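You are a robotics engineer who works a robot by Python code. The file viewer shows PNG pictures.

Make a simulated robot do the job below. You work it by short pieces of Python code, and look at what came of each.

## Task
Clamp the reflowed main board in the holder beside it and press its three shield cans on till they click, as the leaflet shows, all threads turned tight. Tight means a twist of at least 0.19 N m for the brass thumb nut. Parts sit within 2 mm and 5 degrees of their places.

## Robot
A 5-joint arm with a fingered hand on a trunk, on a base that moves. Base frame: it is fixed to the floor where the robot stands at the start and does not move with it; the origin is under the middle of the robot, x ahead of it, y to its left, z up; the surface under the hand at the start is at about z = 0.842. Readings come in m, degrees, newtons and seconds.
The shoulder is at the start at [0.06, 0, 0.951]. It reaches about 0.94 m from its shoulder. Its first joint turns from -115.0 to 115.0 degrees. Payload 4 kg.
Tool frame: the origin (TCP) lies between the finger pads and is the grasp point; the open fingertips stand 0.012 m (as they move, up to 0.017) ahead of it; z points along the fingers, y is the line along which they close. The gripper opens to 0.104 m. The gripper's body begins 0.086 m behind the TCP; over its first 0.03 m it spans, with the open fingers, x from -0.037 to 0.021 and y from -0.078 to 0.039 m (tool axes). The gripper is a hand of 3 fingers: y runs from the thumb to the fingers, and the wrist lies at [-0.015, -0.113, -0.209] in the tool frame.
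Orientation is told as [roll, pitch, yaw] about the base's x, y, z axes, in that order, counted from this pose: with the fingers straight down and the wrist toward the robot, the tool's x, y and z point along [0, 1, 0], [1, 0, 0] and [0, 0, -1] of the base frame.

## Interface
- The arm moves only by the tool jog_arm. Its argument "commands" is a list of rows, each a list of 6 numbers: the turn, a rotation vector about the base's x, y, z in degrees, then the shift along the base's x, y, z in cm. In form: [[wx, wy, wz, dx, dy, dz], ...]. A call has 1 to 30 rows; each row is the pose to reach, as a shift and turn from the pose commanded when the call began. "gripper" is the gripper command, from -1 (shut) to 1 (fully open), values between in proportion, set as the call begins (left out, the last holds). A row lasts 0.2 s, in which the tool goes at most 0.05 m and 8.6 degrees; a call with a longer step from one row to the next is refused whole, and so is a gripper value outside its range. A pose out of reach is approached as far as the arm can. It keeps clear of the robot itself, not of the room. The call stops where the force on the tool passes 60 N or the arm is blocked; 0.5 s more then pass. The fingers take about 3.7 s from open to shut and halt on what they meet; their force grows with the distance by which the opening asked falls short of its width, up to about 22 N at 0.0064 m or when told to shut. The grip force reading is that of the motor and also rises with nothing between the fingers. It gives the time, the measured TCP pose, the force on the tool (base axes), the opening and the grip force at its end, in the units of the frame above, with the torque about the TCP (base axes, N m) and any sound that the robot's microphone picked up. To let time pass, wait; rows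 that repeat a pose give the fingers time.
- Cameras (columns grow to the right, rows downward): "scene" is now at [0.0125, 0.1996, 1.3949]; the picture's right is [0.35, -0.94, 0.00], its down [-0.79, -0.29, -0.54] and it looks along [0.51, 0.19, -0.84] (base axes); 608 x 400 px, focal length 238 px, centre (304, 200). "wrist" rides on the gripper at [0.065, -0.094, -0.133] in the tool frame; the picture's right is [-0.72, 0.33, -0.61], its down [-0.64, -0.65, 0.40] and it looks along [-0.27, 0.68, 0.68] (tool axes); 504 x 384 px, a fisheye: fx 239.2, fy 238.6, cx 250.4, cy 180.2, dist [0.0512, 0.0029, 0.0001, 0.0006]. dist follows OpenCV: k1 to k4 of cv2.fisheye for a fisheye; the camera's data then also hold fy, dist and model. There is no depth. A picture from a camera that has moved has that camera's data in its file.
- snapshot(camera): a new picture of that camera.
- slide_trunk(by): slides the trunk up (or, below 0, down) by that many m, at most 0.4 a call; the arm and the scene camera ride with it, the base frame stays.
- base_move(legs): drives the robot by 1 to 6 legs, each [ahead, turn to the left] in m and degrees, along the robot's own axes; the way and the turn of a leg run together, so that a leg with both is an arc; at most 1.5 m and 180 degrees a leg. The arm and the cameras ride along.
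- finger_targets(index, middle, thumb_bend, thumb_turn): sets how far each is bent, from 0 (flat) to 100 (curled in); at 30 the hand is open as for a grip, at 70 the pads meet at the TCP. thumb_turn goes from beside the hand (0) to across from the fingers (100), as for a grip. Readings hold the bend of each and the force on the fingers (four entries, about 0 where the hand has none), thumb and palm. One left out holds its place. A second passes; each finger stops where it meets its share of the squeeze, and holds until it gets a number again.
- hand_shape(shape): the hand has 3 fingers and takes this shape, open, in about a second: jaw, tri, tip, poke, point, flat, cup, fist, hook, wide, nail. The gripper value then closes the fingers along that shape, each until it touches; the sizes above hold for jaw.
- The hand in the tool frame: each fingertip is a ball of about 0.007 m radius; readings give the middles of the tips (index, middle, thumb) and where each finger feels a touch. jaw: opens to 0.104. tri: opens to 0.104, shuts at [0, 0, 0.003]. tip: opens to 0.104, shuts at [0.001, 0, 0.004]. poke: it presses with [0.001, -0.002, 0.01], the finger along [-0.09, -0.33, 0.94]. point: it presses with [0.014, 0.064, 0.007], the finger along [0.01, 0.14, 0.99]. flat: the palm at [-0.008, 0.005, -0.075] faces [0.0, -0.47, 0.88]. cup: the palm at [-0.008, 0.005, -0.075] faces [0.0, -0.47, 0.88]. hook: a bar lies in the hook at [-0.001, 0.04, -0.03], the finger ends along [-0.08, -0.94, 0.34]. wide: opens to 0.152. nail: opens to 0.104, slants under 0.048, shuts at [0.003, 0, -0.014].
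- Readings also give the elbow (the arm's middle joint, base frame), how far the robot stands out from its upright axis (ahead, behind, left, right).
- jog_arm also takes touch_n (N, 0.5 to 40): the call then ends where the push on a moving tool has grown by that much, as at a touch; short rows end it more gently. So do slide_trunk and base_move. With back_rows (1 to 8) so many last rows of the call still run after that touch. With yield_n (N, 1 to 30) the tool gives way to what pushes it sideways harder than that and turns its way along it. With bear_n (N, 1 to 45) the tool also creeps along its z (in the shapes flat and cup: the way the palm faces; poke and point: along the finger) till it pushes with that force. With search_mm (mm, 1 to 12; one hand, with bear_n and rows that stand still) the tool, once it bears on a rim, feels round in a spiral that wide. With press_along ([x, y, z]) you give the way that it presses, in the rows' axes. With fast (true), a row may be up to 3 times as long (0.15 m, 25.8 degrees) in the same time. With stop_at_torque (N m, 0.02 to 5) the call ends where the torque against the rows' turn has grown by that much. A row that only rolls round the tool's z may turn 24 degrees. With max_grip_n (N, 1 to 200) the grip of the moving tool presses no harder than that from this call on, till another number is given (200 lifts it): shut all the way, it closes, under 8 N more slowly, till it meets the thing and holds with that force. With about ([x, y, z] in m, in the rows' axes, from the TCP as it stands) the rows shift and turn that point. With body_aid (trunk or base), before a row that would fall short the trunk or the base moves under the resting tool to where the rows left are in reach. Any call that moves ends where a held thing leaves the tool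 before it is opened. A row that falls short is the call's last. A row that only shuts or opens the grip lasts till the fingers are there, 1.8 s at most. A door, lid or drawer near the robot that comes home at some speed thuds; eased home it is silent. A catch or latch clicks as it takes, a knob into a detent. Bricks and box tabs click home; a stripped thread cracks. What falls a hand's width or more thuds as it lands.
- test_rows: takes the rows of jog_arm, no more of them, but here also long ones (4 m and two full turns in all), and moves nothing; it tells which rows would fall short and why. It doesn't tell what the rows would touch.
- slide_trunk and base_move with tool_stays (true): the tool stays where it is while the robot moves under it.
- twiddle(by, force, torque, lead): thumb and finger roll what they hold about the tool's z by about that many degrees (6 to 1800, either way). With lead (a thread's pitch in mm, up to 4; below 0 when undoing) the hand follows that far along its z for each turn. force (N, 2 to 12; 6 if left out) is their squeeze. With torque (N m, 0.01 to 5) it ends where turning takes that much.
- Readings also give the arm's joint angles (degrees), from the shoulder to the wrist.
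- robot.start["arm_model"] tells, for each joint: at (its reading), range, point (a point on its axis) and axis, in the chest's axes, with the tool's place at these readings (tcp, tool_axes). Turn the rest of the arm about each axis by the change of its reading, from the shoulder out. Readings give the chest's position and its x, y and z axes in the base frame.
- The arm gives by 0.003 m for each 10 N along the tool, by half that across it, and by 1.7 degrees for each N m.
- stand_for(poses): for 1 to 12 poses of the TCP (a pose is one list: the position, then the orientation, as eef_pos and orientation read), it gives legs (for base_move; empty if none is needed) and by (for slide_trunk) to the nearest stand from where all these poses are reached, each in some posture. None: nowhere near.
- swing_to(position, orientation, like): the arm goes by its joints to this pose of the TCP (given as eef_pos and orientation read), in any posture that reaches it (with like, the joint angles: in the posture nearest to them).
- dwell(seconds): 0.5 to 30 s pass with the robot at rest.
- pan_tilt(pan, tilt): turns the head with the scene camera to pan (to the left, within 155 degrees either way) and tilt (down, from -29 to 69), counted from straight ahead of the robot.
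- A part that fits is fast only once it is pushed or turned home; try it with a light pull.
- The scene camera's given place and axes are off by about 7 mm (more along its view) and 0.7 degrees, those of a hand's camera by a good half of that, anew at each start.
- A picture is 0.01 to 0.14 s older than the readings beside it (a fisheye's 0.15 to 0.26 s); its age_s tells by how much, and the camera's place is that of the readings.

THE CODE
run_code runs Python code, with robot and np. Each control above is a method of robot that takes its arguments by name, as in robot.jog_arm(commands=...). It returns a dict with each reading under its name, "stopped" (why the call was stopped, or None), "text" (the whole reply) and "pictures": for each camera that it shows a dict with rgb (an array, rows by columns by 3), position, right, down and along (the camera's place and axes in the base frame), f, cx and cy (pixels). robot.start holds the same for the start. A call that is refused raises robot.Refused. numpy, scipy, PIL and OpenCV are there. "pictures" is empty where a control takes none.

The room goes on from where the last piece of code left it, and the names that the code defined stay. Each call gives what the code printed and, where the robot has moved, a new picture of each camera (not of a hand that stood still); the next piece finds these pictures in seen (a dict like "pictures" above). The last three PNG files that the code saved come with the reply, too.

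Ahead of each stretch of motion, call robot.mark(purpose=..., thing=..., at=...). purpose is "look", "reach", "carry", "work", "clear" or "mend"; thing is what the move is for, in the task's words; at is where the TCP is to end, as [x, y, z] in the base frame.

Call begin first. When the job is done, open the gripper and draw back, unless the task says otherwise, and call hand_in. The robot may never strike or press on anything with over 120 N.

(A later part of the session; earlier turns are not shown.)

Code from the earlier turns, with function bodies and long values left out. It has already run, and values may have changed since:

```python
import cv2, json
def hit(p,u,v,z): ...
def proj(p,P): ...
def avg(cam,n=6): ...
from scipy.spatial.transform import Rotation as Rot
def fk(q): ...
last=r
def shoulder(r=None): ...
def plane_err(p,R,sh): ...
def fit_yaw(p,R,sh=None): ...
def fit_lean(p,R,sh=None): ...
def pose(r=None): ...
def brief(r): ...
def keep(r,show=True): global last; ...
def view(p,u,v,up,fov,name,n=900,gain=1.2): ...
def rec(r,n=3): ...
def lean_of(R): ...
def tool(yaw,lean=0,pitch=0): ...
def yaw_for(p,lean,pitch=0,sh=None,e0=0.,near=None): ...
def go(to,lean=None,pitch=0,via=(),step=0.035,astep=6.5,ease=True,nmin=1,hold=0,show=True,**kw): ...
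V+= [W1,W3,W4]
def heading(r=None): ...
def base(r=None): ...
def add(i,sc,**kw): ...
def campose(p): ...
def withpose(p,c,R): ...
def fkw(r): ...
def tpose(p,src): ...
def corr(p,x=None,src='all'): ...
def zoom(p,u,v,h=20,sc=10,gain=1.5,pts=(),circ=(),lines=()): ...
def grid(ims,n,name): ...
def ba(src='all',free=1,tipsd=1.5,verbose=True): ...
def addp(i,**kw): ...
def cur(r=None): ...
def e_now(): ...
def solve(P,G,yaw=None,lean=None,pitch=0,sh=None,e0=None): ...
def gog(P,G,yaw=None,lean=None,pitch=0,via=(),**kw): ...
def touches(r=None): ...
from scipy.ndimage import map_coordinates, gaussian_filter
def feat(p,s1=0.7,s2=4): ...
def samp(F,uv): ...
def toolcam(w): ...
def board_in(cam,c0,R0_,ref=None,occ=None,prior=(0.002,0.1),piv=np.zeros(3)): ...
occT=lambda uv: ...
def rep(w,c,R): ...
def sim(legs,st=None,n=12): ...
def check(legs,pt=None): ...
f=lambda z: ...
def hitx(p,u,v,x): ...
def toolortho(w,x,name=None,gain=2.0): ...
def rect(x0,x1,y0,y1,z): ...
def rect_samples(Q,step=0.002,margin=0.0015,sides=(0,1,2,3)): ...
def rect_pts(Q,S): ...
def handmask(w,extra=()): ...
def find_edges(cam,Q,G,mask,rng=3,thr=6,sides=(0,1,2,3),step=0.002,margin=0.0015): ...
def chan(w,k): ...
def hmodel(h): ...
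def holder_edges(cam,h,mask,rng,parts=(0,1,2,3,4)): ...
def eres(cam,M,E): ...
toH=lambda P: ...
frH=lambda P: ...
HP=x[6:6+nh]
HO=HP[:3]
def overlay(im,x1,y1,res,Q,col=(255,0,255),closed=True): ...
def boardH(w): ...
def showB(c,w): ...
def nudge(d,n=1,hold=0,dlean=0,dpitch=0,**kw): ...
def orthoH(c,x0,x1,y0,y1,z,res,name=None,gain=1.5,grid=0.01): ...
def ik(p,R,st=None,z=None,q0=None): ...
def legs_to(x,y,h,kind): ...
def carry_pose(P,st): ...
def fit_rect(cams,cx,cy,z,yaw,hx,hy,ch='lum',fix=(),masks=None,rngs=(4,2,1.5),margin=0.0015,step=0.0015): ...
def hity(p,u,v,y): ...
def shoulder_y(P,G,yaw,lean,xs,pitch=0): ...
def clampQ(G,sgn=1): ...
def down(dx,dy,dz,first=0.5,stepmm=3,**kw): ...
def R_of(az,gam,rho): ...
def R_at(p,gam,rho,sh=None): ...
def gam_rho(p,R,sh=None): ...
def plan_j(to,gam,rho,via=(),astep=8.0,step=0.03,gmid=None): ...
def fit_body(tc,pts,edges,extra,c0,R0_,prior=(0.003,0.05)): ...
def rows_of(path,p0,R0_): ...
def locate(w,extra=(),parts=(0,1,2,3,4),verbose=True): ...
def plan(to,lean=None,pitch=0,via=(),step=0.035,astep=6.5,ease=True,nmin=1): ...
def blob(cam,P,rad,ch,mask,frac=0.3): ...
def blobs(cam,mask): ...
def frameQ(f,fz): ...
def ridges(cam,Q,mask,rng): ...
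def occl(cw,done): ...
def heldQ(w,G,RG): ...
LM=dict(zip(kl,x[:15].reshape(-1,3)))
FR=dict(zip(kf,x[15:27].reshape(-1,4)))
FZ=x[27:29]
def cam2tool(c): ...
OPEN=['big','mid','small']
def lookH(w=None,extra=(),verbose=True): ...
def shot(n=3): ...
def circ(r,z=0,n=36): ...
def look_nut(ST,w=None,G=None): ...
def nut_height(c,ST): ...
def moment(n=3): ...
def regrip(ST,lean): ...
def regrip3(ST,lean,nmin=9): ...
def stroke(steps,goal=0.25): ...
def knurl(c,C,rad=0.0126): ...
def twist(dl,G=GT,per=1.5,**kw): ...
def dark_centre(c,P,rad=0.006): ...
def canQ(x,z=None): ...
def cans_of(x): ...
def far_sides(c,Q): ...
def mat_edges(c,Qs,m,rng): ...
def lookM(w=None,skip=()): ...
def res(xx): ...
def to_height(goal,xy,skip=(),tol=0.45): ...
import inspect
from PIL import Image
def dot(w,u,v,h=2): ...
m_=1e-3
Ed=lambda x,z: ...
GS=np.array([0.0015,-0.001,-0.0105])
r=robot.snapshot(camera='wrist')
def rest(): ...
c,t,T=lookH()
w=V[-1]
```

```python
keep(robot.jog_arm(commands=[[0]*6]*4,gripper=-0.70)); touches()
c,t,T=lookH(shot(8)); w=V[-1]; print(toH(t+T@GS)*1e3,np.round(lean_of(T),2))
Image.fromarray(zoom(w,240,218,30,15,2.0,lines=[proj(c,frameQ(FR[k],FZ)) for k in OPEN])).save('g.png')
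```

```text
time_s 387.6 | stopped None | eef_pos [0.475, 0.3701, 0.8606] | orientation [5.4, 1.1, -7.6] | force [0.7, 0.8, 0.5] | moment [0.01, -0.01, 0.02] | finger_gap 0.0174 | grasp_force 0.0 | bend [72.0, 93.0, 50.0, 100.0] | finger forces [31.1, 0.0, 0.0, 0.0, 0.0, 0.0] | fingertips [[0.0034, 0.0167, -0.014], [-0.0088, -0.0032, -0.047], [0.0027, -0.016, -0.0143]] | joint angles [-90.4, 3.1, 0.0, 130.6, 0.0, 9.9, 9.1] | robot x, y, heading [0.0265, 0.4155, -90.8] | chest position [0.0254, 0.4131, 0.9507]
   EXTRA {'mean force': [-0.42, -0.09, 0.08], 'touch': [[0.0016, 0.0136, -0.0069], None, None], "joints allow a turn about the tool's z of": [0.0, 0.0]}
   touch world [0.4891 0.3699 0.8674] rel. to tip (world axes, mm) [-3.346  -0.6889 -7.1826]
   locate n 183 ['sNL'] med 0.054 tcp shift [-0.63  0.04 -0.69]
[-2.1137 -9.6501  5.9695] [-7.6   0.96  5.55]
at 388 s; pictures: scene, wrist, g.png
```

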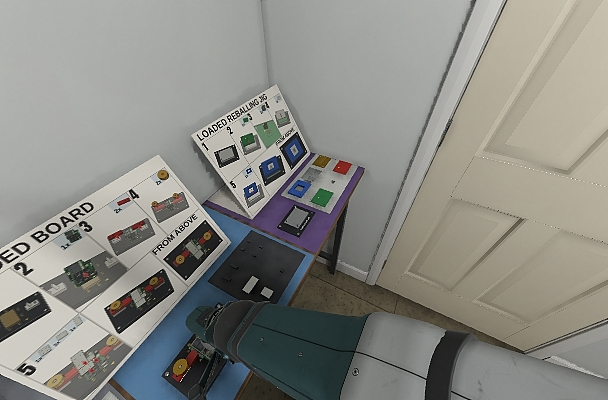

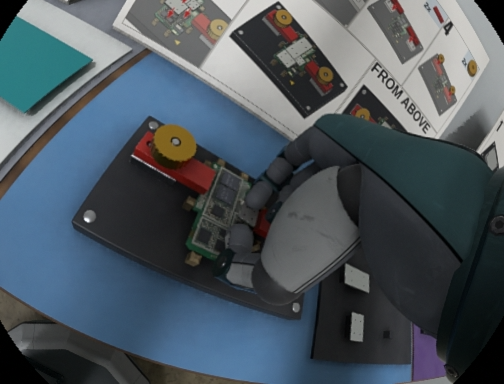

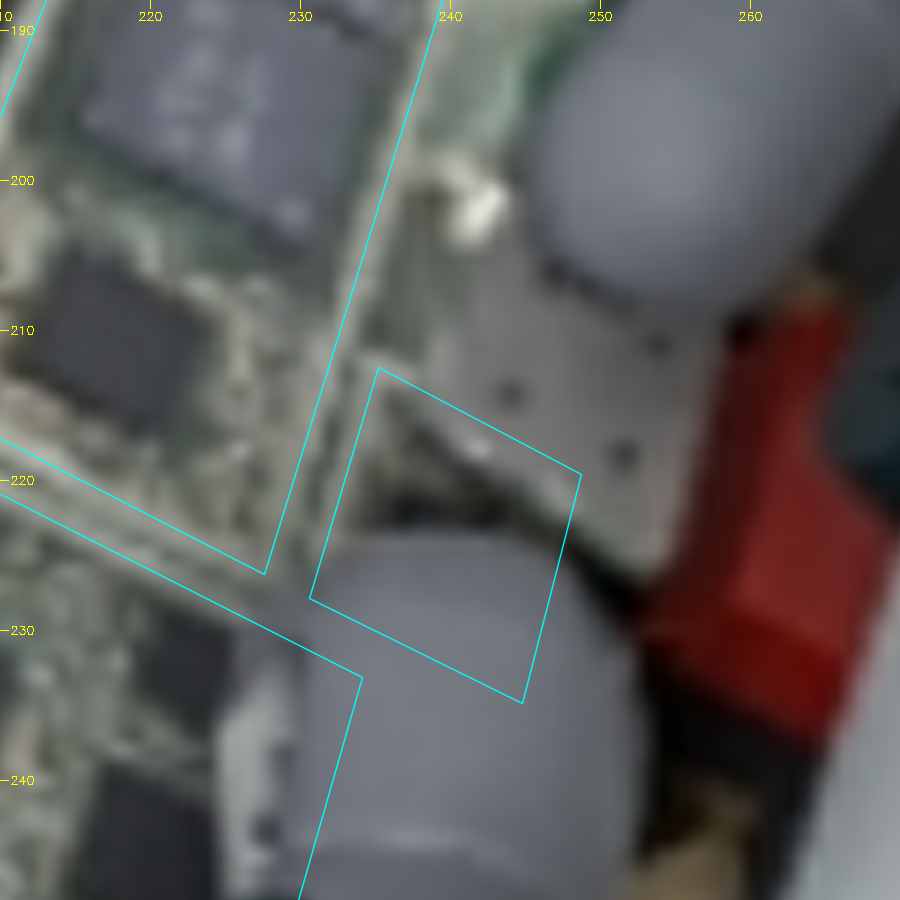

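```python
tc=toolcam(w)
def can_fit(w,dots,edges,c0,R0_,half=(6.5,7),dd=(3.1,3.3),extra=lambda c,R:[],cam=None):
    pts=[(np.array([a*dd[0],b*dd[1],0])*m_,dot(w,u,v)) for a,b,u,v in dots]; print([p[1].round(2) for p in pts])
    E=[]
    for ax,sg,z,u,v in edges:
        A=np.array([sg*half[0],-half[1],z]) if ax=='x' else np.array([-half[0],sg*half[1],z]); B=A*([1,-1,1] if ax=='x' else [-1,1,1]); E.append((A*m_,B*m_,np.array([u,v])))
    return fit_body(cam or toolcam(w),pts,E,extra,np.array(c0),R0_,prior=(0.01,0.5))
dots=[(1,-1,244,214.2),(-1,-1,251.5,218.5),(-1,1,253.8,211)]
edges=[('x',-1,0,258.3,212),('x',-1,0,256.4,218),('x',-1,0,254.5,224),('y',-1,0.9,242,217.8),('y',-1,0.9,247,221.2),('y',-1,0.9,252,224.8),('x',1,0.9,241.9,202),('x',1,0.9,239.2,212)]
for z0 in(-0.0116,-0.0105):
    cc,RR=can_fit(w,dots,edges,[0.001,0.007,-0.011],np.eye(3),extra=lambda c,R:[(c[2]-z0)/0.0005])
    print(cc,Rot.from_matrix(RR).as_rotvec(degrees=True),'in holder',toH(t+T@cc)*1e3,np.round(lean_of(T@RR),1))
Qc=cc+rect(-0.0065,0.0065,-0.007,0.007,0)@RR.T
Image.fromarray(zoom(w,246,214,20,22,2.4,lines=[proj(tc,Qc),proj(tc,Qc+RR[:,2]*0.0015)])).save('g.png')
```

```text
[array([244.07, 214.35]), array([251.58, 218.42]), array([253.88, 211.05])]
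res [ 0.2 -2.2  0.1 -0.1 -0.6  0.2  1.  -0.1 -1.2  1.2  0.7 -0.4 -1.4  0.6  0.1 -0.  -0.  -0.1  0.2 -0.2 -0.1]
[ 0.0009  0.0069 -0.0116] [ 6.9927 -5.0321 -3.2769] in holder [  5.6075 -11.4934   6.851 ] [-3.9  7.8  0.8]
[array([244.07, 214.35]), array([251.58, 218.42]), array([253.88, 211.05])]
res [ 0.1 -2.   0.1 -0.2 -0.6  0.3  1.  -0.  -1.   1.3  0.6 -0.6 -1.6  0.5 -0.1 -0.1  0.1  0.   0.2 -0.2 -0.1]
[ 0.0004  0.0077 -0.0105] [ 6.8715 -5.8457 -3.2398] in holder [  6.3073 -12.0042   5.7485] [-4.   7.7 -0. ]
at 388 s; pictures: g.png
```

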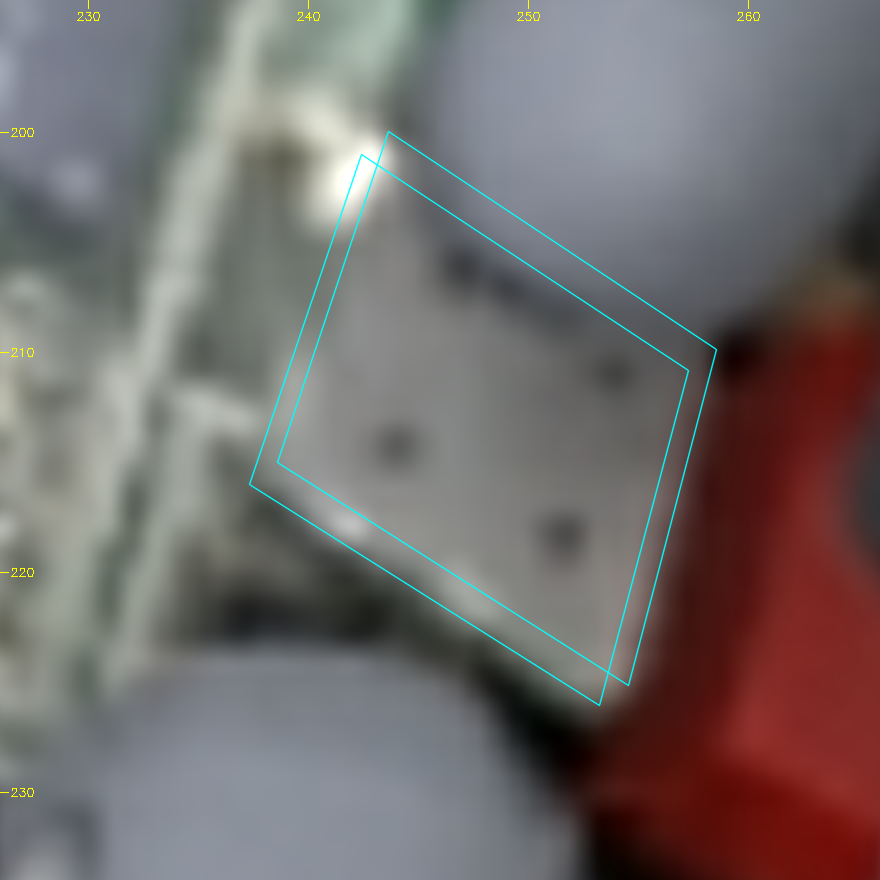

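```python
robot.mark(purpose='mend',thing='small shield can',at=[float(x) for x in cur()[0]+[-0.0075,0.002,0.0005]])
nudge([-7.6,2.0,0.6],n=3,touch_n=2.5); touches()
keep(robot.dwell(seconds=2)); touches()
c,t,T=lookH(shot(8)); w=V[-1]; print(toH(t+T@cc)*1e3,np.round(lean_of(T),2))
Image.fromarray(zoom(w,246,214,24,18,2.2,lines=[proj(c,frameQ(FR[k],FZ)) for k in OPEN])).save('g.png')
```

```text
time_s 388.6 | stopped None | eef_pos [0.4666, 0.3721, 0.8616] | orientation [5.5, 1.1, -7.5] | force [-0.4, -0.5, -0.8] | moment [-0.02, 0.01, -0.02] | finger_gap 0.0152 | grasp_force 0.0 | bend [73.0, 93.0, 50.0, 100.0] | finger forces [33.0, 0.0, 0.0, 0.1, 0.0, 0.1] | fingertips [[0.0033, 0.0152, -0.0147], [-0.0088, -0.0032, -0.047], [0.0026, -0.0148, -0.0149]] | joint angles [-90.6, 1.9, 0.0, 132.0, 0.0, 9.8, 9.3] | robot x, y, heading [0.0265, 0.4155, -90.8] | chest position [0.0255, 0.4131, 0.9507]
   EXTRA {'touch': [[0.0021, 0.0127, -0.0065], None, None], "joints allow a turn about the tool's z of": [0.0, 0.0]}
   touch world [0.4804 0.3722 0.8676] rel. to tip (world axes, mm) [-2.6832 -0.0548 -8.2297]
time_s 390.6 | stopped None | eef_pos [0.4665, 0.3722, 0.8617] | orientation [5.5, 1.1, -7.5] | force [-0.4, -0.3, -0.4] | moment [-0.01, 0.02, 0.01] | finger_gap 0.0156 | grasp_force 0.1 | bend [73.0, 93.0, 50.0, 100.0] | finger forces [32.9, 0.0, 0.0, 0.1, 0.0, 0.1] | fingertips [[0.0033, 0.0151, -0.0123], [-0.0088, -0.0032, -0.047], [0.0026, -0.0148, -0.0149]] | joint angles [-90.6, 1.9, 0.0, 132.0, 0.0, 9.8, 9.3] | robot x, y, heading [0.0265, 0.4155, -90.8] | chest position [0.0254, 0.4131, 0.9507]
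   EXTRA {'mean force': [0.17, -0.2, -0.07], 'touch': [[0.0018, 0.0125, -0.0076], None, None]}
   touch world [0.4801 0.3719 0.8687] rel. to tip (world axes, mm) [-2.8021 -0.6795 -4.7735]
   locate n 167 ['sNL'] med 0.051 tcp shift [-0.72  0.65 -0.59]
[-1.6488 -9.5924  6.3959] [-7.54  1.04  5.65]
at 391 s; pictures: scene, wrist, g.png
```

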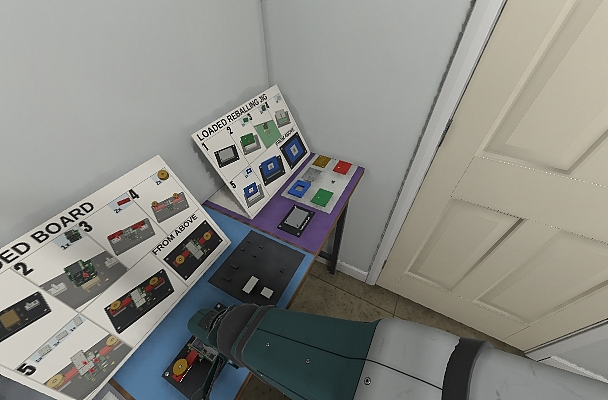

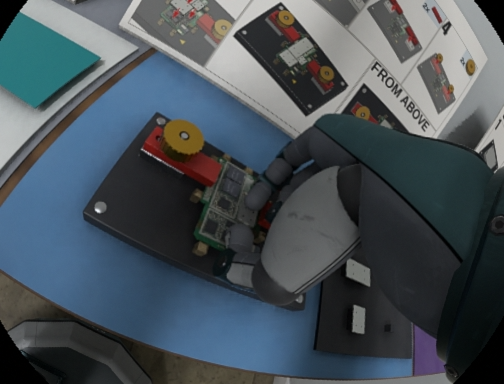

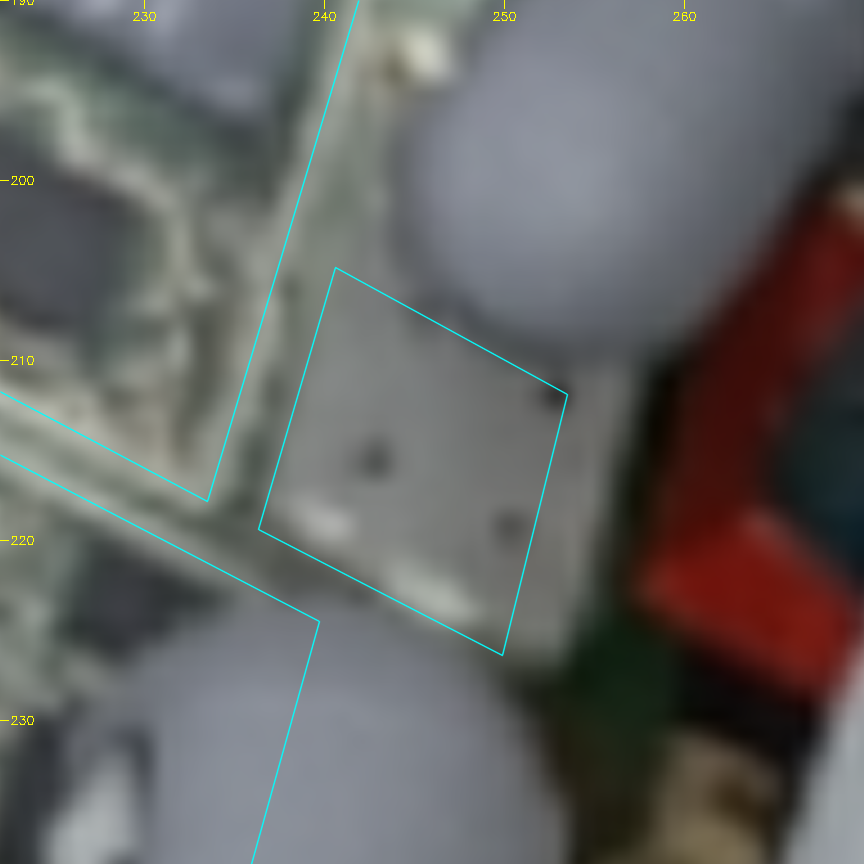

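```python
p,R=cur(); to=p+[-0.0228,0.003,0.019]
go(to,5.5,1.0,via=[p+[-0.004,0.0005,0.019]],nmin=8,hold=3,ease=False,gripper=0.19); touches()
c,t,T=lookH(shot(8)); w=V[-1]; print(toH(t)*1e3,np.round(lean_of(T),2))
Image.fromarray(zoom(w,252,195,32,14,2.0,lines=[proj(c,frameQ(FR[k],FZ)) for k in OPEN])).save('g.png')
```

```text
time_s 392.9 | stopped None | eef_pos [0.4436, 0.3747, 0.8807] | orientation [5.5, 0.8, -7.0] | force [0.3, -0.2, 0.8] | moment [-0.01, -0.03, 0.01] | finger_gap 0.0618 | grasp_force 0.1 | bend [49.0, 93.0, 38.0, 100.0] | finger forces [0.0, 0.0, 0.0, 0.0, 0.0, 0.1] | fingertips [[0.0006, 0.038, -0.0042], [-0.0088, -0.0032, -0.047], [0.0005, -0.0394, -0.0052]] | joint angles [-91.0, -3.9, 0.0, 134.7, 0.0, 12.8, 9.2] | robot x, y, heading [0.0265, 0.4155, -90.8] | chest position [0.0254, 0.4131, 0.9507]
   EXTRA {'mean force': [-0.14, -0.08, -0.15], "joints allow a turn about the tool's z of": [0.0, 0.0]}
   locate n 214 ['sNL'] med 0.05 tcp shift [-0.85  0.13 -0.42]
[-32.3972  -4.7003  14.8344] [-7.1   0.85  5.57]
at 393 s; pictures: scene, wrist, g.png
```

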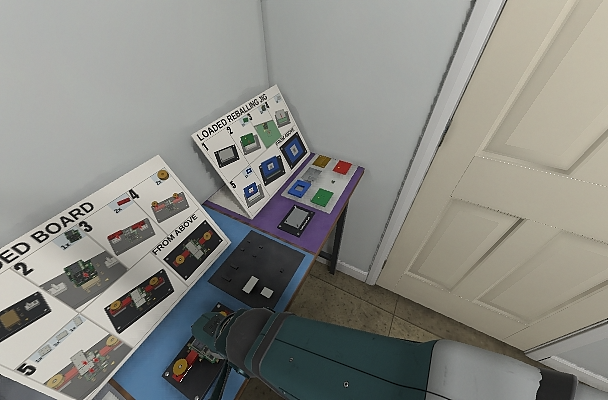

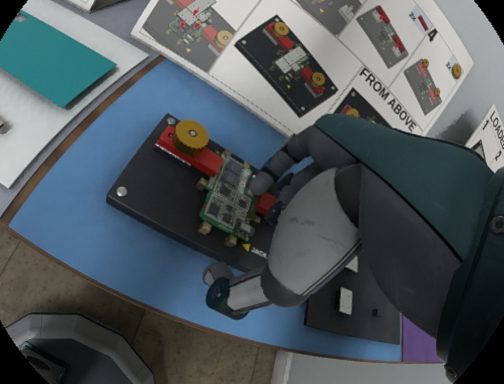

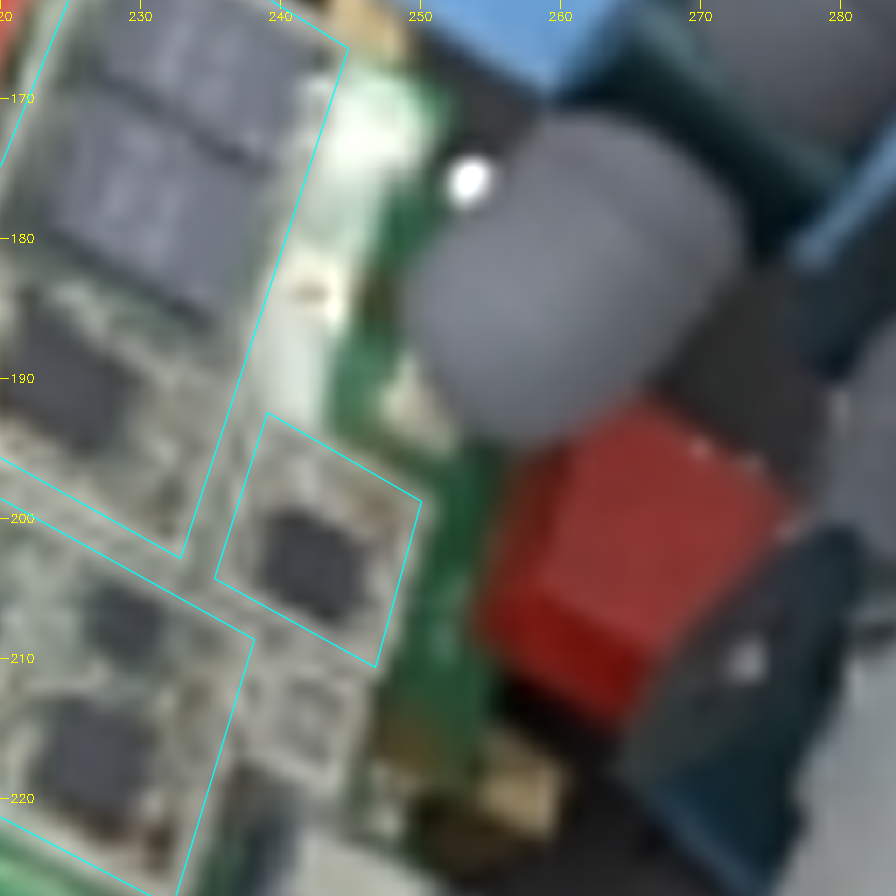

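```python
print(last['text'])
Image.fromarray(cv2.resize(np.clip(w['rgb']*1.6,0,255).astype(np.uint8),None,fx=3,fy=3,interpolation=cv2.INTER_CUBIC)).save('a.png')
sc_=avg('scene',8)
Image.fromarray(zoom(sc_,200,340,70,7,1.5)).save('b.png')
```

```text
time_s: 392.9
eef_pos: [0.4436, 0.3747, 0.8807]
orientation: [5.5, 0.8, -7.0]
force: [0.3, -0.2, 0.8]
mean force: [-0.14, -0.08, -0.15]
moment: [-0.01, -0.03, 0.01]
finger_gap: 0.0618
grasp_force: 0.1
shape: nail
bend: [49.0, 93.0, 38.0, 100.0]
finger forces: [0.0, 0.0, 0.0, 0.0, 0.0, 0.1]
fingertips: [[0.0006, 0.038, -0.0042], [-0.0088, -0.0032, -0.047], [0.0005, -0.0394, -0.0052]]
joint angles: [-91.0, -3.9, 0.0, 134.7, 0.0, 12.8, 9.2]
elbow: [0.037, 0.3527, 1.2916]
joints allow a turn about the tool's z of: [0.0, 0.0]
trunk travel left (down, up): [-0.464, 0.526]
robot x, y, heading: [0.0265, 0.4155, -90.8]
stands out: [0.286, 0.286, 0.487, 0.326]
chest position: [0.0254, 0.4131, 0.9507]
chest axes: [[-0.0128, -0.9999, 0.0], [0.9999, -0.0128, -0.0001], [0.0001, 0.0, 1.0]]
head pan, tilt: [30.1, 45.1]
at 393 s; pictures: a.png, b.png
```

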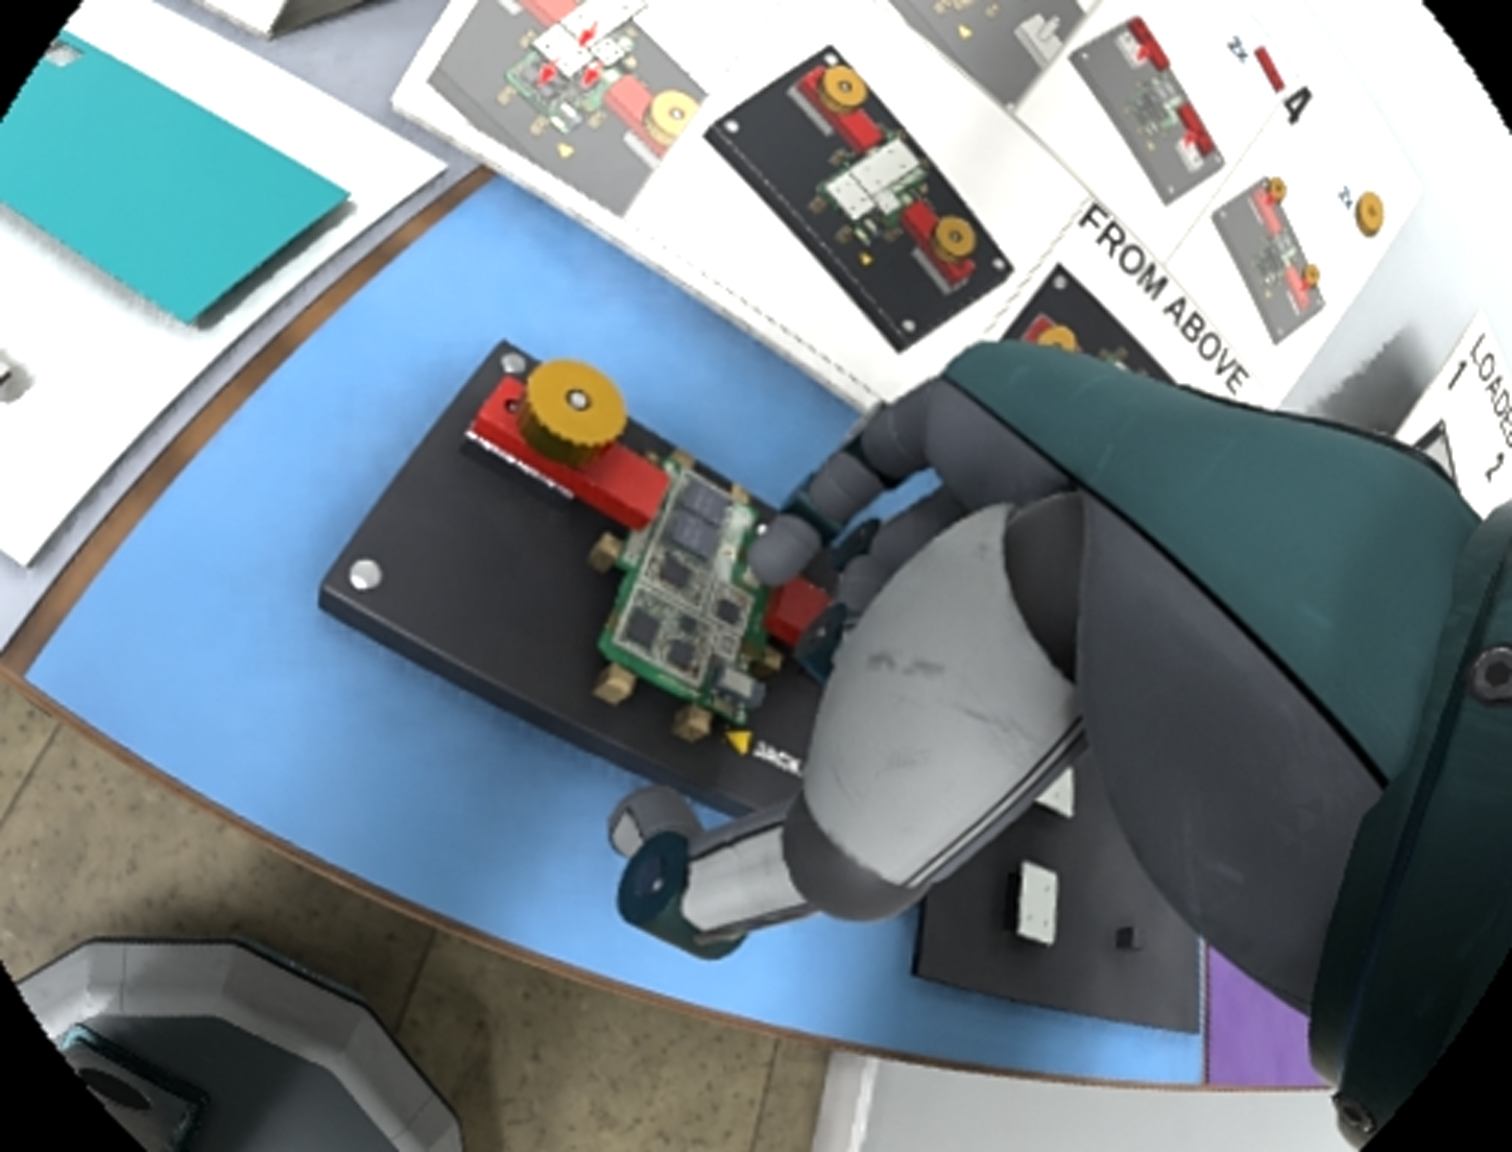

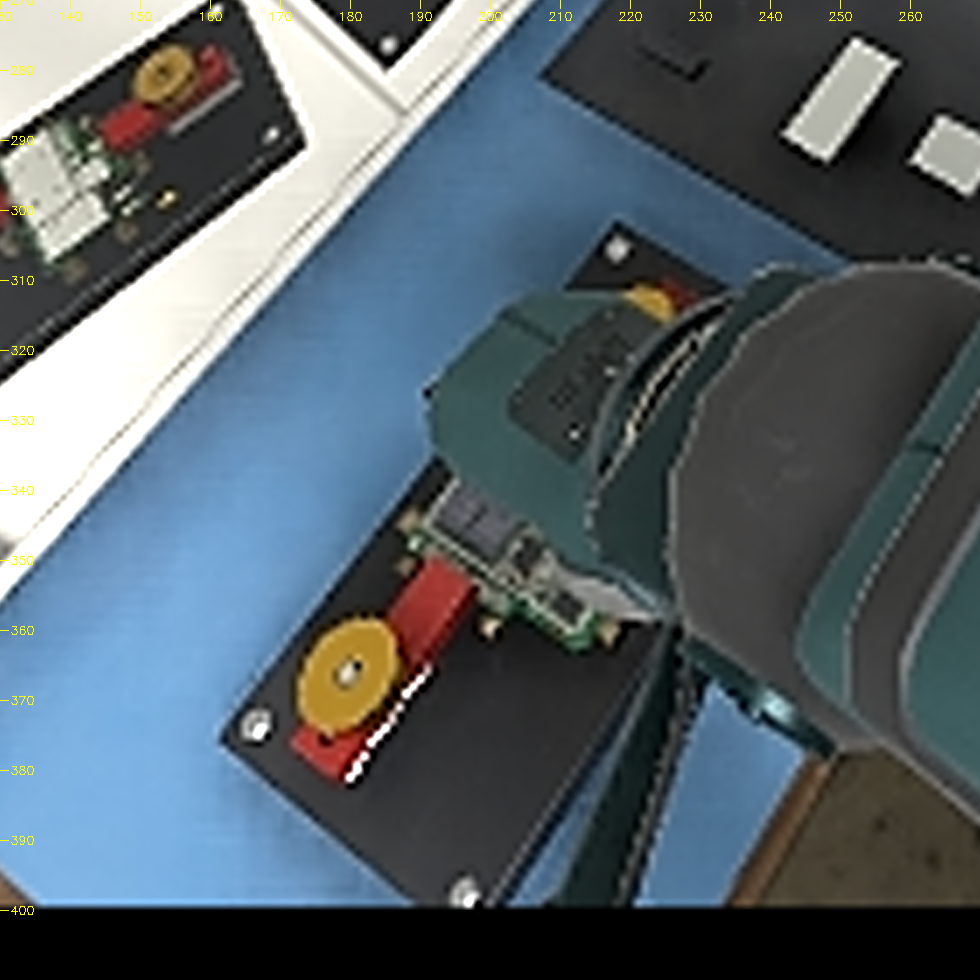

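```python
robot.mark(purpose='look',thing='small shield can',at=[float(x) for x in cur()[0]])
keep(robot.pan_tilt(pan=80,tilt=69)); print(last['text'][-300:])
rest()
sc_=avg('scene',8); print({k:v for k,v in sc_.items() if k!='rgb'})
Image.fromarray(cv2.resize(np.clip(sc_['rgb']*1.3,0,255).astype(np.uint8),None,fx=2.5,fy=2.5,interpolation=cv2.INTER_CUBIC)).save('b.png')
```

```text
time_s 394.5 | stopped None | eef_pos [0.4437, 0.3747, 0.8807] | orientation [5.5, 0.8, -7.0] | force [0.1, 0.9, -0.2] | moment [0.03, 0.03, 0.02] | finger_gap 0.0618 | grasp_force 0.1 | bend [49.0, 93.0, 38.0, 100.0] | finger forces [0.0, 0.0, 0.1, 0.1, 0.0, 0.0] | fingertips [[0.0006, 0.038, -0.0042], [-0.0088, -0.0032, -0.047], [0.0005, -0.0394, -0.0052]] | joint angles [-91.0, -3.9, 0.0, 134.7, 0.0, 12.8, 9.2] | robot x, y, heading [0.0265, 0.4155, -90.8] | chest position [0.0254, 0.4131, 0.9507]
527, 1.2916]
trunk travel left (down, up): [-0.464, 0.526]
robot x, y, heading: [0.0265, 0.4155, -90.8]
stands out: [0.286, 0.286, 0.487, 0.326]
chest position: [0.0254, 0.4131, 0.9507]
chest axes: [[-0.0128, -0.9999, 0.0], [0.9999, -0.0128, -0.0002], [0.0002, 0.0, 1.0]]
head pan, tilt: [79.9, 68.8]
{'position': array([0.258 , 0.459 , 1.3809]), 'right': array([-0.1879, -0.9822,  0.    ]), 'down': array([-0.9156,  0.1751, -0.3619]), 'along': array([ 0.3554, -0.068 , -0.9322]), 'f': 237.8, 'cx': 304.0, 'cy': 200.0, 'age_s': 0.034}
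at 395 s; pictures: scene, wrist, b.png
```

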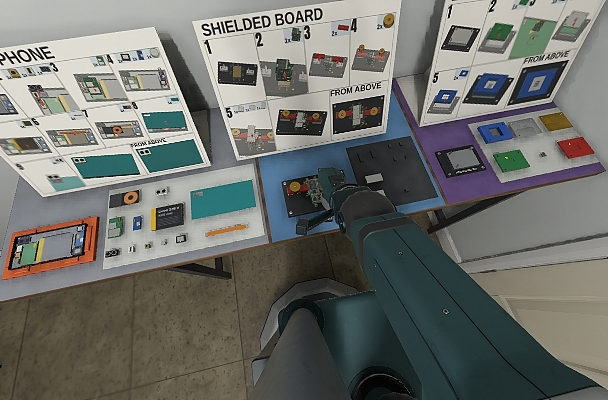

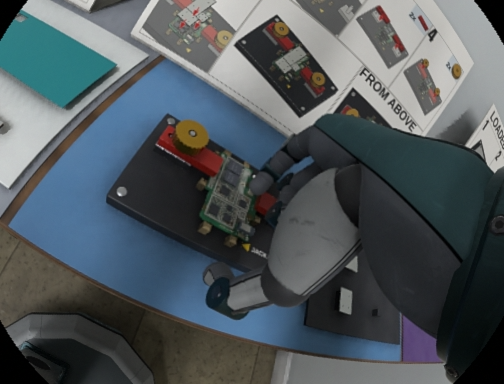

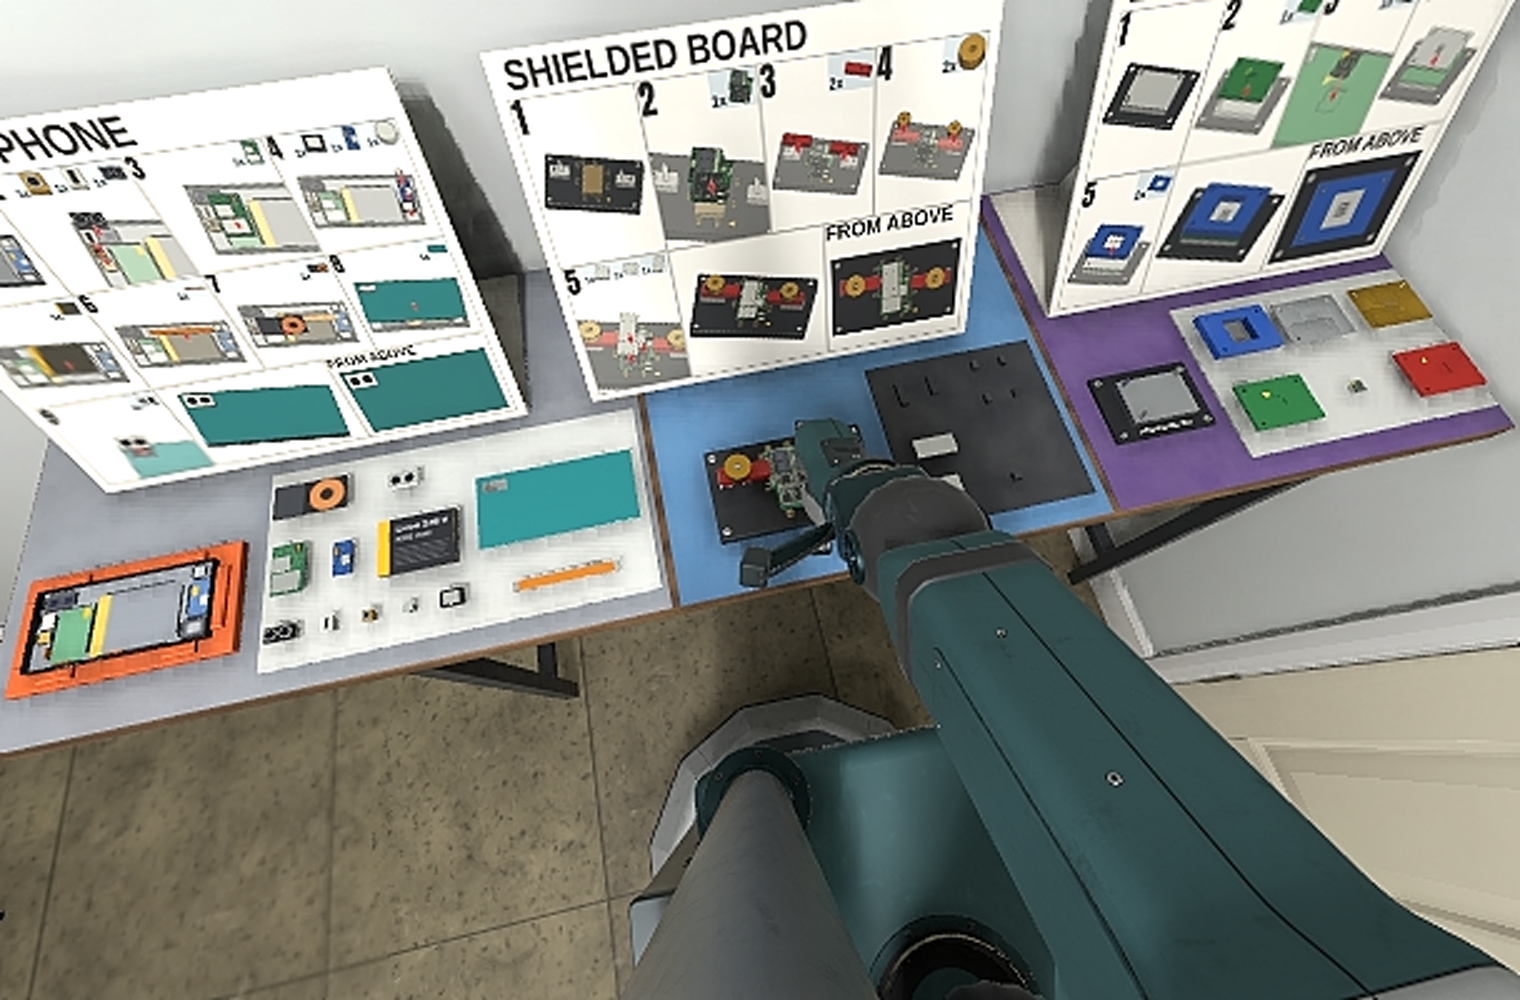

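```python
p,R=cur(); to=p+[0.012,-0.055,0.045]
robot.mark(purpose='mend',thing='small shield can',at=[float(x) for x in to])
go(to,5.5,0,via=[p+[0,0,0.045]],nmin=6,hold=3)
c,t,T=lookH(shot(8)); w=V[-1]; print(toH(t)*1e3,np.round(lean_of(T),2))
Image.fromarray(cv2.resize(np.clip(w['rgb']*1.6,0,255).astype(np.uint8),None,fx=3,fy=3,interpolation=cv2.INTER_CUBIC)).save('a.png')
```

```text
time_s 396.9 | stopped None | eef_pos [0.4555, 0.3209, 0.9258] | orientation [5.6, 0.0, -14.1] | force [0.2, 0.6, 0.2] | moment [-0.02, 0.03, 0.01] | finger_gap 0.0618 | grasp_force 0.0 | bend [49.0, 93.0, 38.0, 100.0] | finger forces [0.0, 0.0, 0.0, 0.1, 0.1, 0.0] | fingertips [[0.0006, 0.038, -0.0042], [-0.0088, -0.0032, -0.047], [0.0005, -0.0394, -0.0052]] | joint angles [-83.8, -6.7, 0.0, 129.5, 0.0, 19.8, 9.0] | robot x, y, heading [0.0265, 0.4155, -90.8] | chest position [0.0254, 0.4131, 0.9507]
   EXTRA {'mean force': [0.25, 0.08, 0.36], "joints allow a turn about the tool's z of": [0.0, 0.0]}
   locate n 283 ['sNL', 'tri'] med 0.049 tcp shift [-1.11  0.73  0.31]
[-21.6065 -59.0262  60.7757] [-14.14  -0.13   5.61]
at 397 s; pictures: scene, wrist, a.png
```

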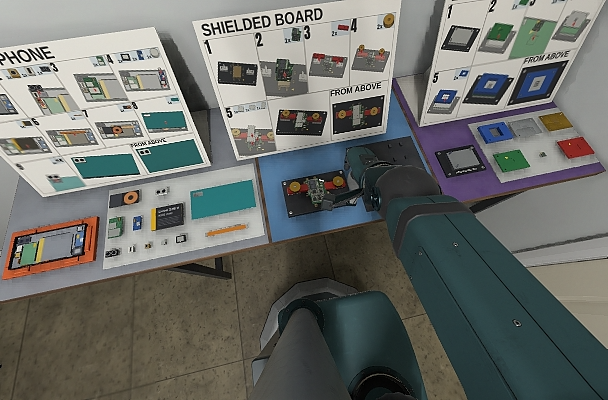

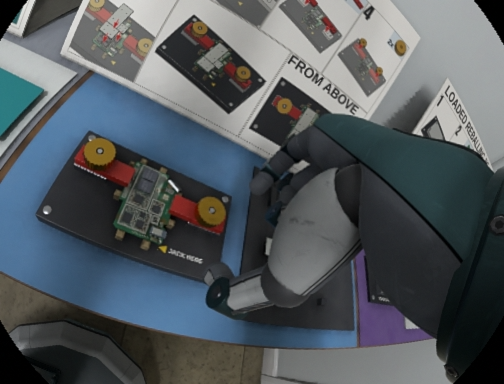

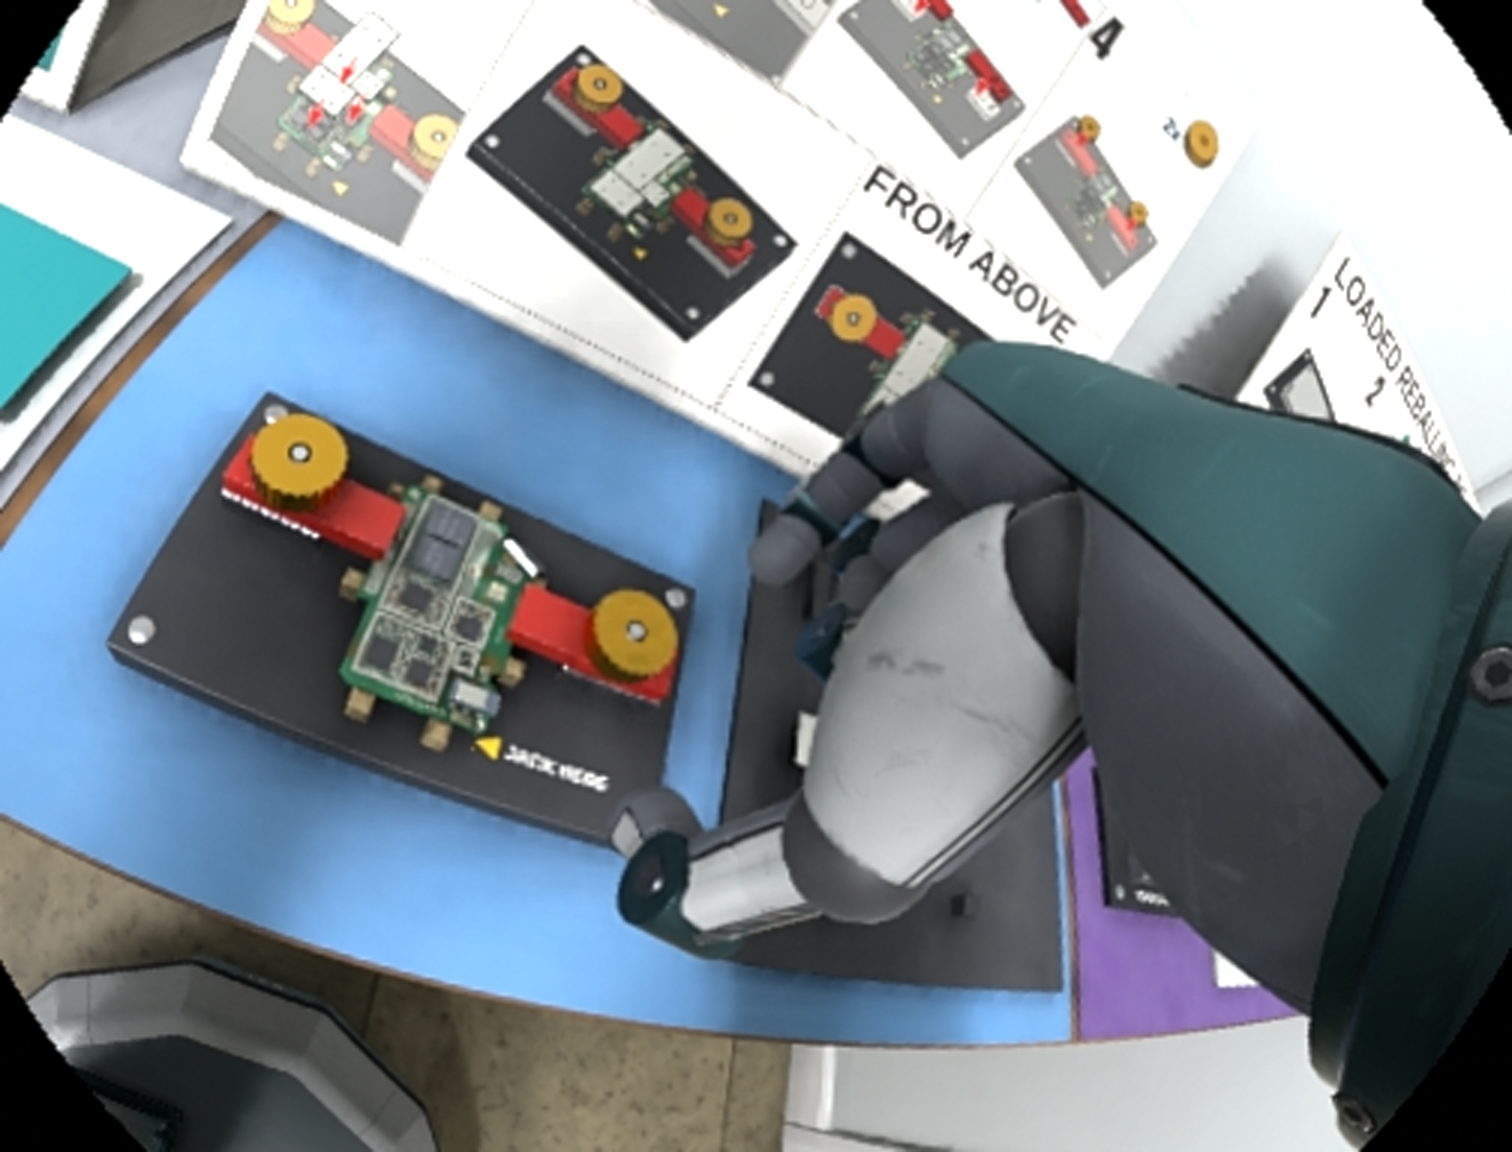

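```python
w=shot(16); c,t,T=lookH(w); print(toH(c['position'])*1e3)
sc_=avg('scene',16)
u,v=proj(sc_,frH([0.02,-0.016,0.003]))
grid([zoom(w,172,188,20,17,1.6),zoom(sc_,u,v,14,24,1.4)],2,'g.png')
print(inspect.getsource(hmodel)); print(HP); print(LM)
```

```text
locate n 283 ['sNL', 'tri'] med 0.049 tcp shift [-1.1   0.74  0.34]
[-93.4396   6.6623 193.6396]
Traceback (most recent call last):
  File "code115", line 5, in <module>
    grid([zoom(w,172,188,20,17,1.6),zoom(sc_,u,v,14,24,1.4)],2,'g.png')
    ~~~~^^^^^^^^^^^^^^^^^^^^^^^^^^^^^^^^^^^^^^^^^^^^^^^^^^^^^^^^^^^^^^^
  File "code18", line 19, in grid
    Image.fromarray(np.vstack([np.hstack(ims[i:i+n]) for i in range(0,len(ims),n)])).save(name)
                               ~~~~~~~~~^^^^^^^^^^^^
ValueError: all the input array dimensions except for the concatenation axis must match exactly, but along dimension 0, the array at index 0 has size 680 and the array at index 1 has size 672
at 397 s; pictures: none, as the robot has not moved
```

```python
grid([zoom(w,172,188,20,18,1.6),zoom(sc_,u,v,15,24,1.4)],2,'g.png')
print(HP); print(LM); print(toH(sc_['position']))
```

```text
[ 0.4759  0.3811  0.8646  0.0192  0.0273  0.0171 -0.0479  0.0483 -0.0823  0.0821 -0.0089 -0.0205 -0.005   0.0133 -0.0724 -0.0402  0.0007  0.003
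  0.0214  0.0402  0.0724]
{'sFL': array([ 0.0406,  0.0747, -0.0079]), 'sFR': array([ 0.0402, -0.0743, -0.0073]), 'sNL': array([-0.04  ,  0.0746, -0.0078]), 'sNR': array([-0.0402, -0.0741, -0.0071]), 'tri': array([-0.032 , -0.0274, -0.0077])}
[-0.2164  0.082   0.5163]
at 397 s; pictures: g.png
```

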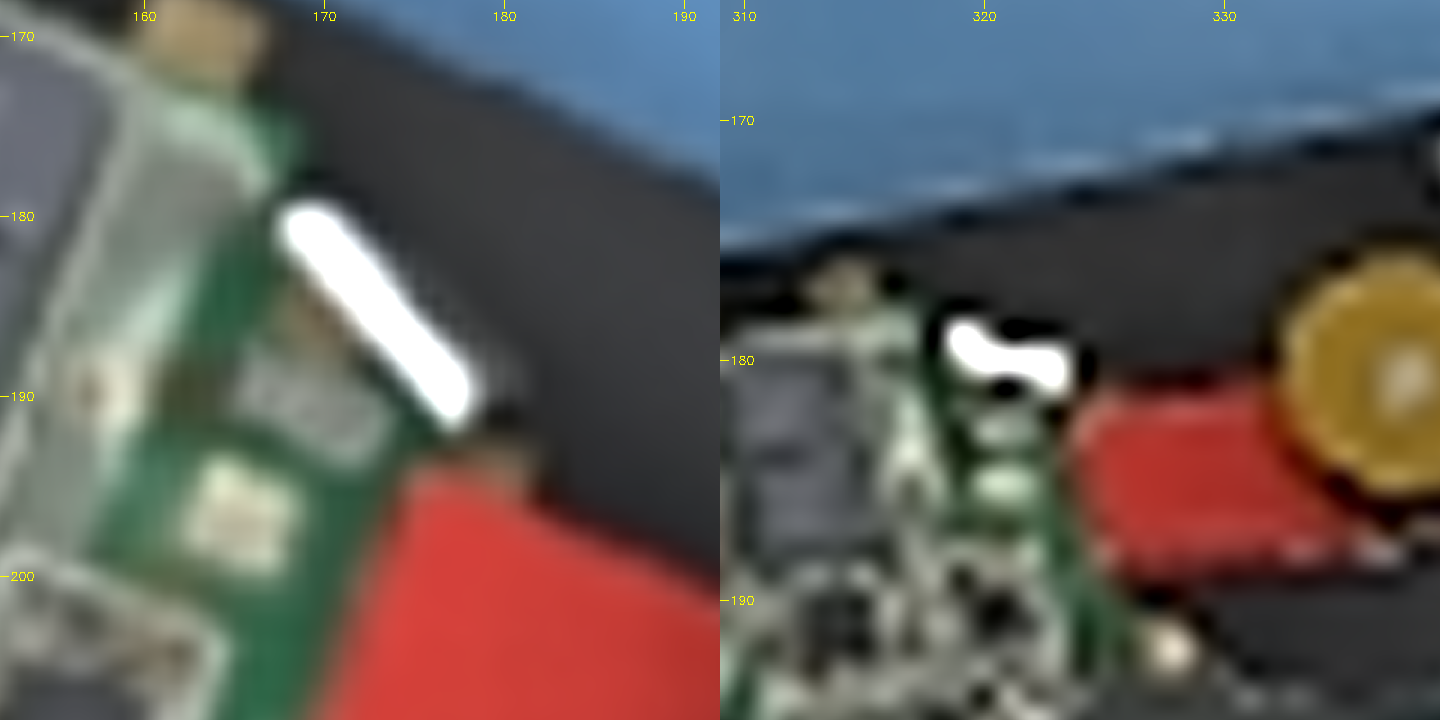

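```python
cA=lookH(V[-3])[0]; cB=c; print(V[-3]['r']['time_s'])
def cent(w,u,v,h,thr):
    G=np.asarray(w['rgb'],float).min(2); yy,xx=np.mgrid[v-h:v+h+1,u-h:u+h+1]; Pp=np.clip(G[v-h:v+h+1,u-h:u+h+1]-thr,0,None); m=np.array([(xx*Pp).sum(),(yy*Pp).sum()])/Pp.sum()
    D=np.stack([xx-m[0],yy-m[1]],-1).reshape(-1,2); C=(D*Pp.reshape(-1,1)).T@D/Pp.sum(); ev,E=np.linalg.eigh(C); return m,np.sqrt(12*ev),E[:,1]
m,L,d=cent(w,173,185,8,140); print(m,L,d)
d=d*np.sign(d[0]); G=np.asarray(w['rgb'],float).min(2)
ts=np.arange(-10,10.1,0.5); print(np.round(map_coordinates(G,[(m[1]+ts*d[1]),(m[0]+ts*d[0])],order=3)))
for z in (0.002,0.003,0.004):
    A=toH(hit(c,*(m-d*7.3),HO[2]+z)); B=toH(hit(c,*(m+d*7.3),HO[2]+z)); print(z,A*1e3,B*1e3,np.linalg.norm(A-B)*1e3,np.degrees(np.arctan2(*(A-B)[:2])),proj(cA,frH(A)))
Cc=frH([0.028,-0.018,-0.003]); nrm=np.array([np.cos(np.radians(-20))*0.85,np.sin(np.radians(-20))*0.85,0.53])
tc=toolcam(w); mk=cv2.dilate(handmask(w),np.ones((35,35),np.uint8)); p,R=cur(); res=[]
for x in np.arange(0.50,0.581,0.02):
  for y in np.arange(0.22,0.36,0.02):
    for z in (0.885,0.905):
      if z<0.9 and y>0.28 and x<0.55: continue
      for l in (-10,5,20):
        for pi in (0,10,20):
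          P_=np.array([x,y,z]); 
          try: yw=yaw_for(P_,l,pi)
          except Exception: continue
          T_=tool(yw,l,pi); cp=P_+T_@tc['position']; uu=proj(tc,(Cc-P_)@T_)
          if not(0<uu[0]<504 and 0<uu[1]<384) or mk[int(uu[1]),int(uu[0])]: continue
          dv=cp-Cc; res.append((dv@nrm/np.linalg.norm(dv)**3,x,y,z,l,pi,yw,*uu,np.degrees(np.arcsin(dv@nrm/np.linalg.norm(dv))),np.linalg.norm(P_-p)))
res=np.array(res)
for pi in (0,10,20):
    q=res[res[:,5]==pi]; print(q[np.argsort(-q[:,0])[:4]].round(2))
```

```text
   locate n 214 ['sNL'] med 0.05 tcp shift [-0.85  0.13 -0.42]
392.9
[173.1571 185.2444] [ 1.9035 13.1582] [0.6486 0.7611]
[ 83.  70.  50.  37.  52. 102. 160. 199. 217. 222. 222. 221. 222. 224. 226. 226. 223. 220. 221. 227. 232. 232. 228. 226. 226. 225. 225. 227. 229.
 233. 238. 237. 223. 194. 149.  96.  53.  32.  28.  32.  38.]
0.002 [ 28.0685 -11.0348   2.    ] [ 21.1588 -22.9384   2.    ] 13.763630104175066 30.134103752003643 [252.6003 174.7364]
0.003 [ 27.4344 -10.9425   3.    ] [ 20.5608 -22.7839   3.    ] 13.691809716563087 30.134103752003426 [252.9813 174.6782]
0.004 [ 26.8004 -10.8502   4.    ] [ 19.9628 -22.6294   4.    ] 13.619989328951114 30.13410375200375 [253.3665 174.6195]
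[[ 24.28   0.58   0.26   0.88   5.     0.   -18.16  39.54 299.99  38.21   0.14]
 [ 23.78   0.58   0.28   0.88   5.     0.   -16.15  70.03 305.05  35.78   0.14]
 [ 22.78   0.58   0.28   0.88 -10.     0.     5.01  46.65 218.62  26.99   0.14]
 [ 22.6    0.58   0.28   0.88  20.     0.   -35.11 120.02 362.66  38.35   0.14]]
[[ 24.03   0.58   0.26   0.88 -10.    10.     7.25  31.83 179.1   36.03   0.14]
 [ 23.45   0.58   0.28   0.88 -10.    10.     9.26  54.09 200.23  33.62   0.14]
 [ 23.28   0.58   0.28   0.88   5.    10.   -18.4   80.69 304.32  44.19   0.14]
 [ 23.2    0.58   0.26   0.88   5.    10.   -20.41  53.52 301.11  46.35   0.14]]
[[ 23.19   0.58   0.26   0.88 -10.    20.    16.01  51.66 145.82  40.54   0.14]
 [ 23.12   0.58   0.28   0.88 -10.    20.    18.03  68.19 168.41  38.41   0.14]
 [ 22.48   0.58   0.24   0.88 -10.    20.    14.01  34.67 124.47  42.12   0.15]
 [ 22.18   0.58   0.3    0.88 -10.    20.    20.07  83.99 191.82  35.79   0.13]]
at 397 s; pictures: none, as the robot has not moved
```

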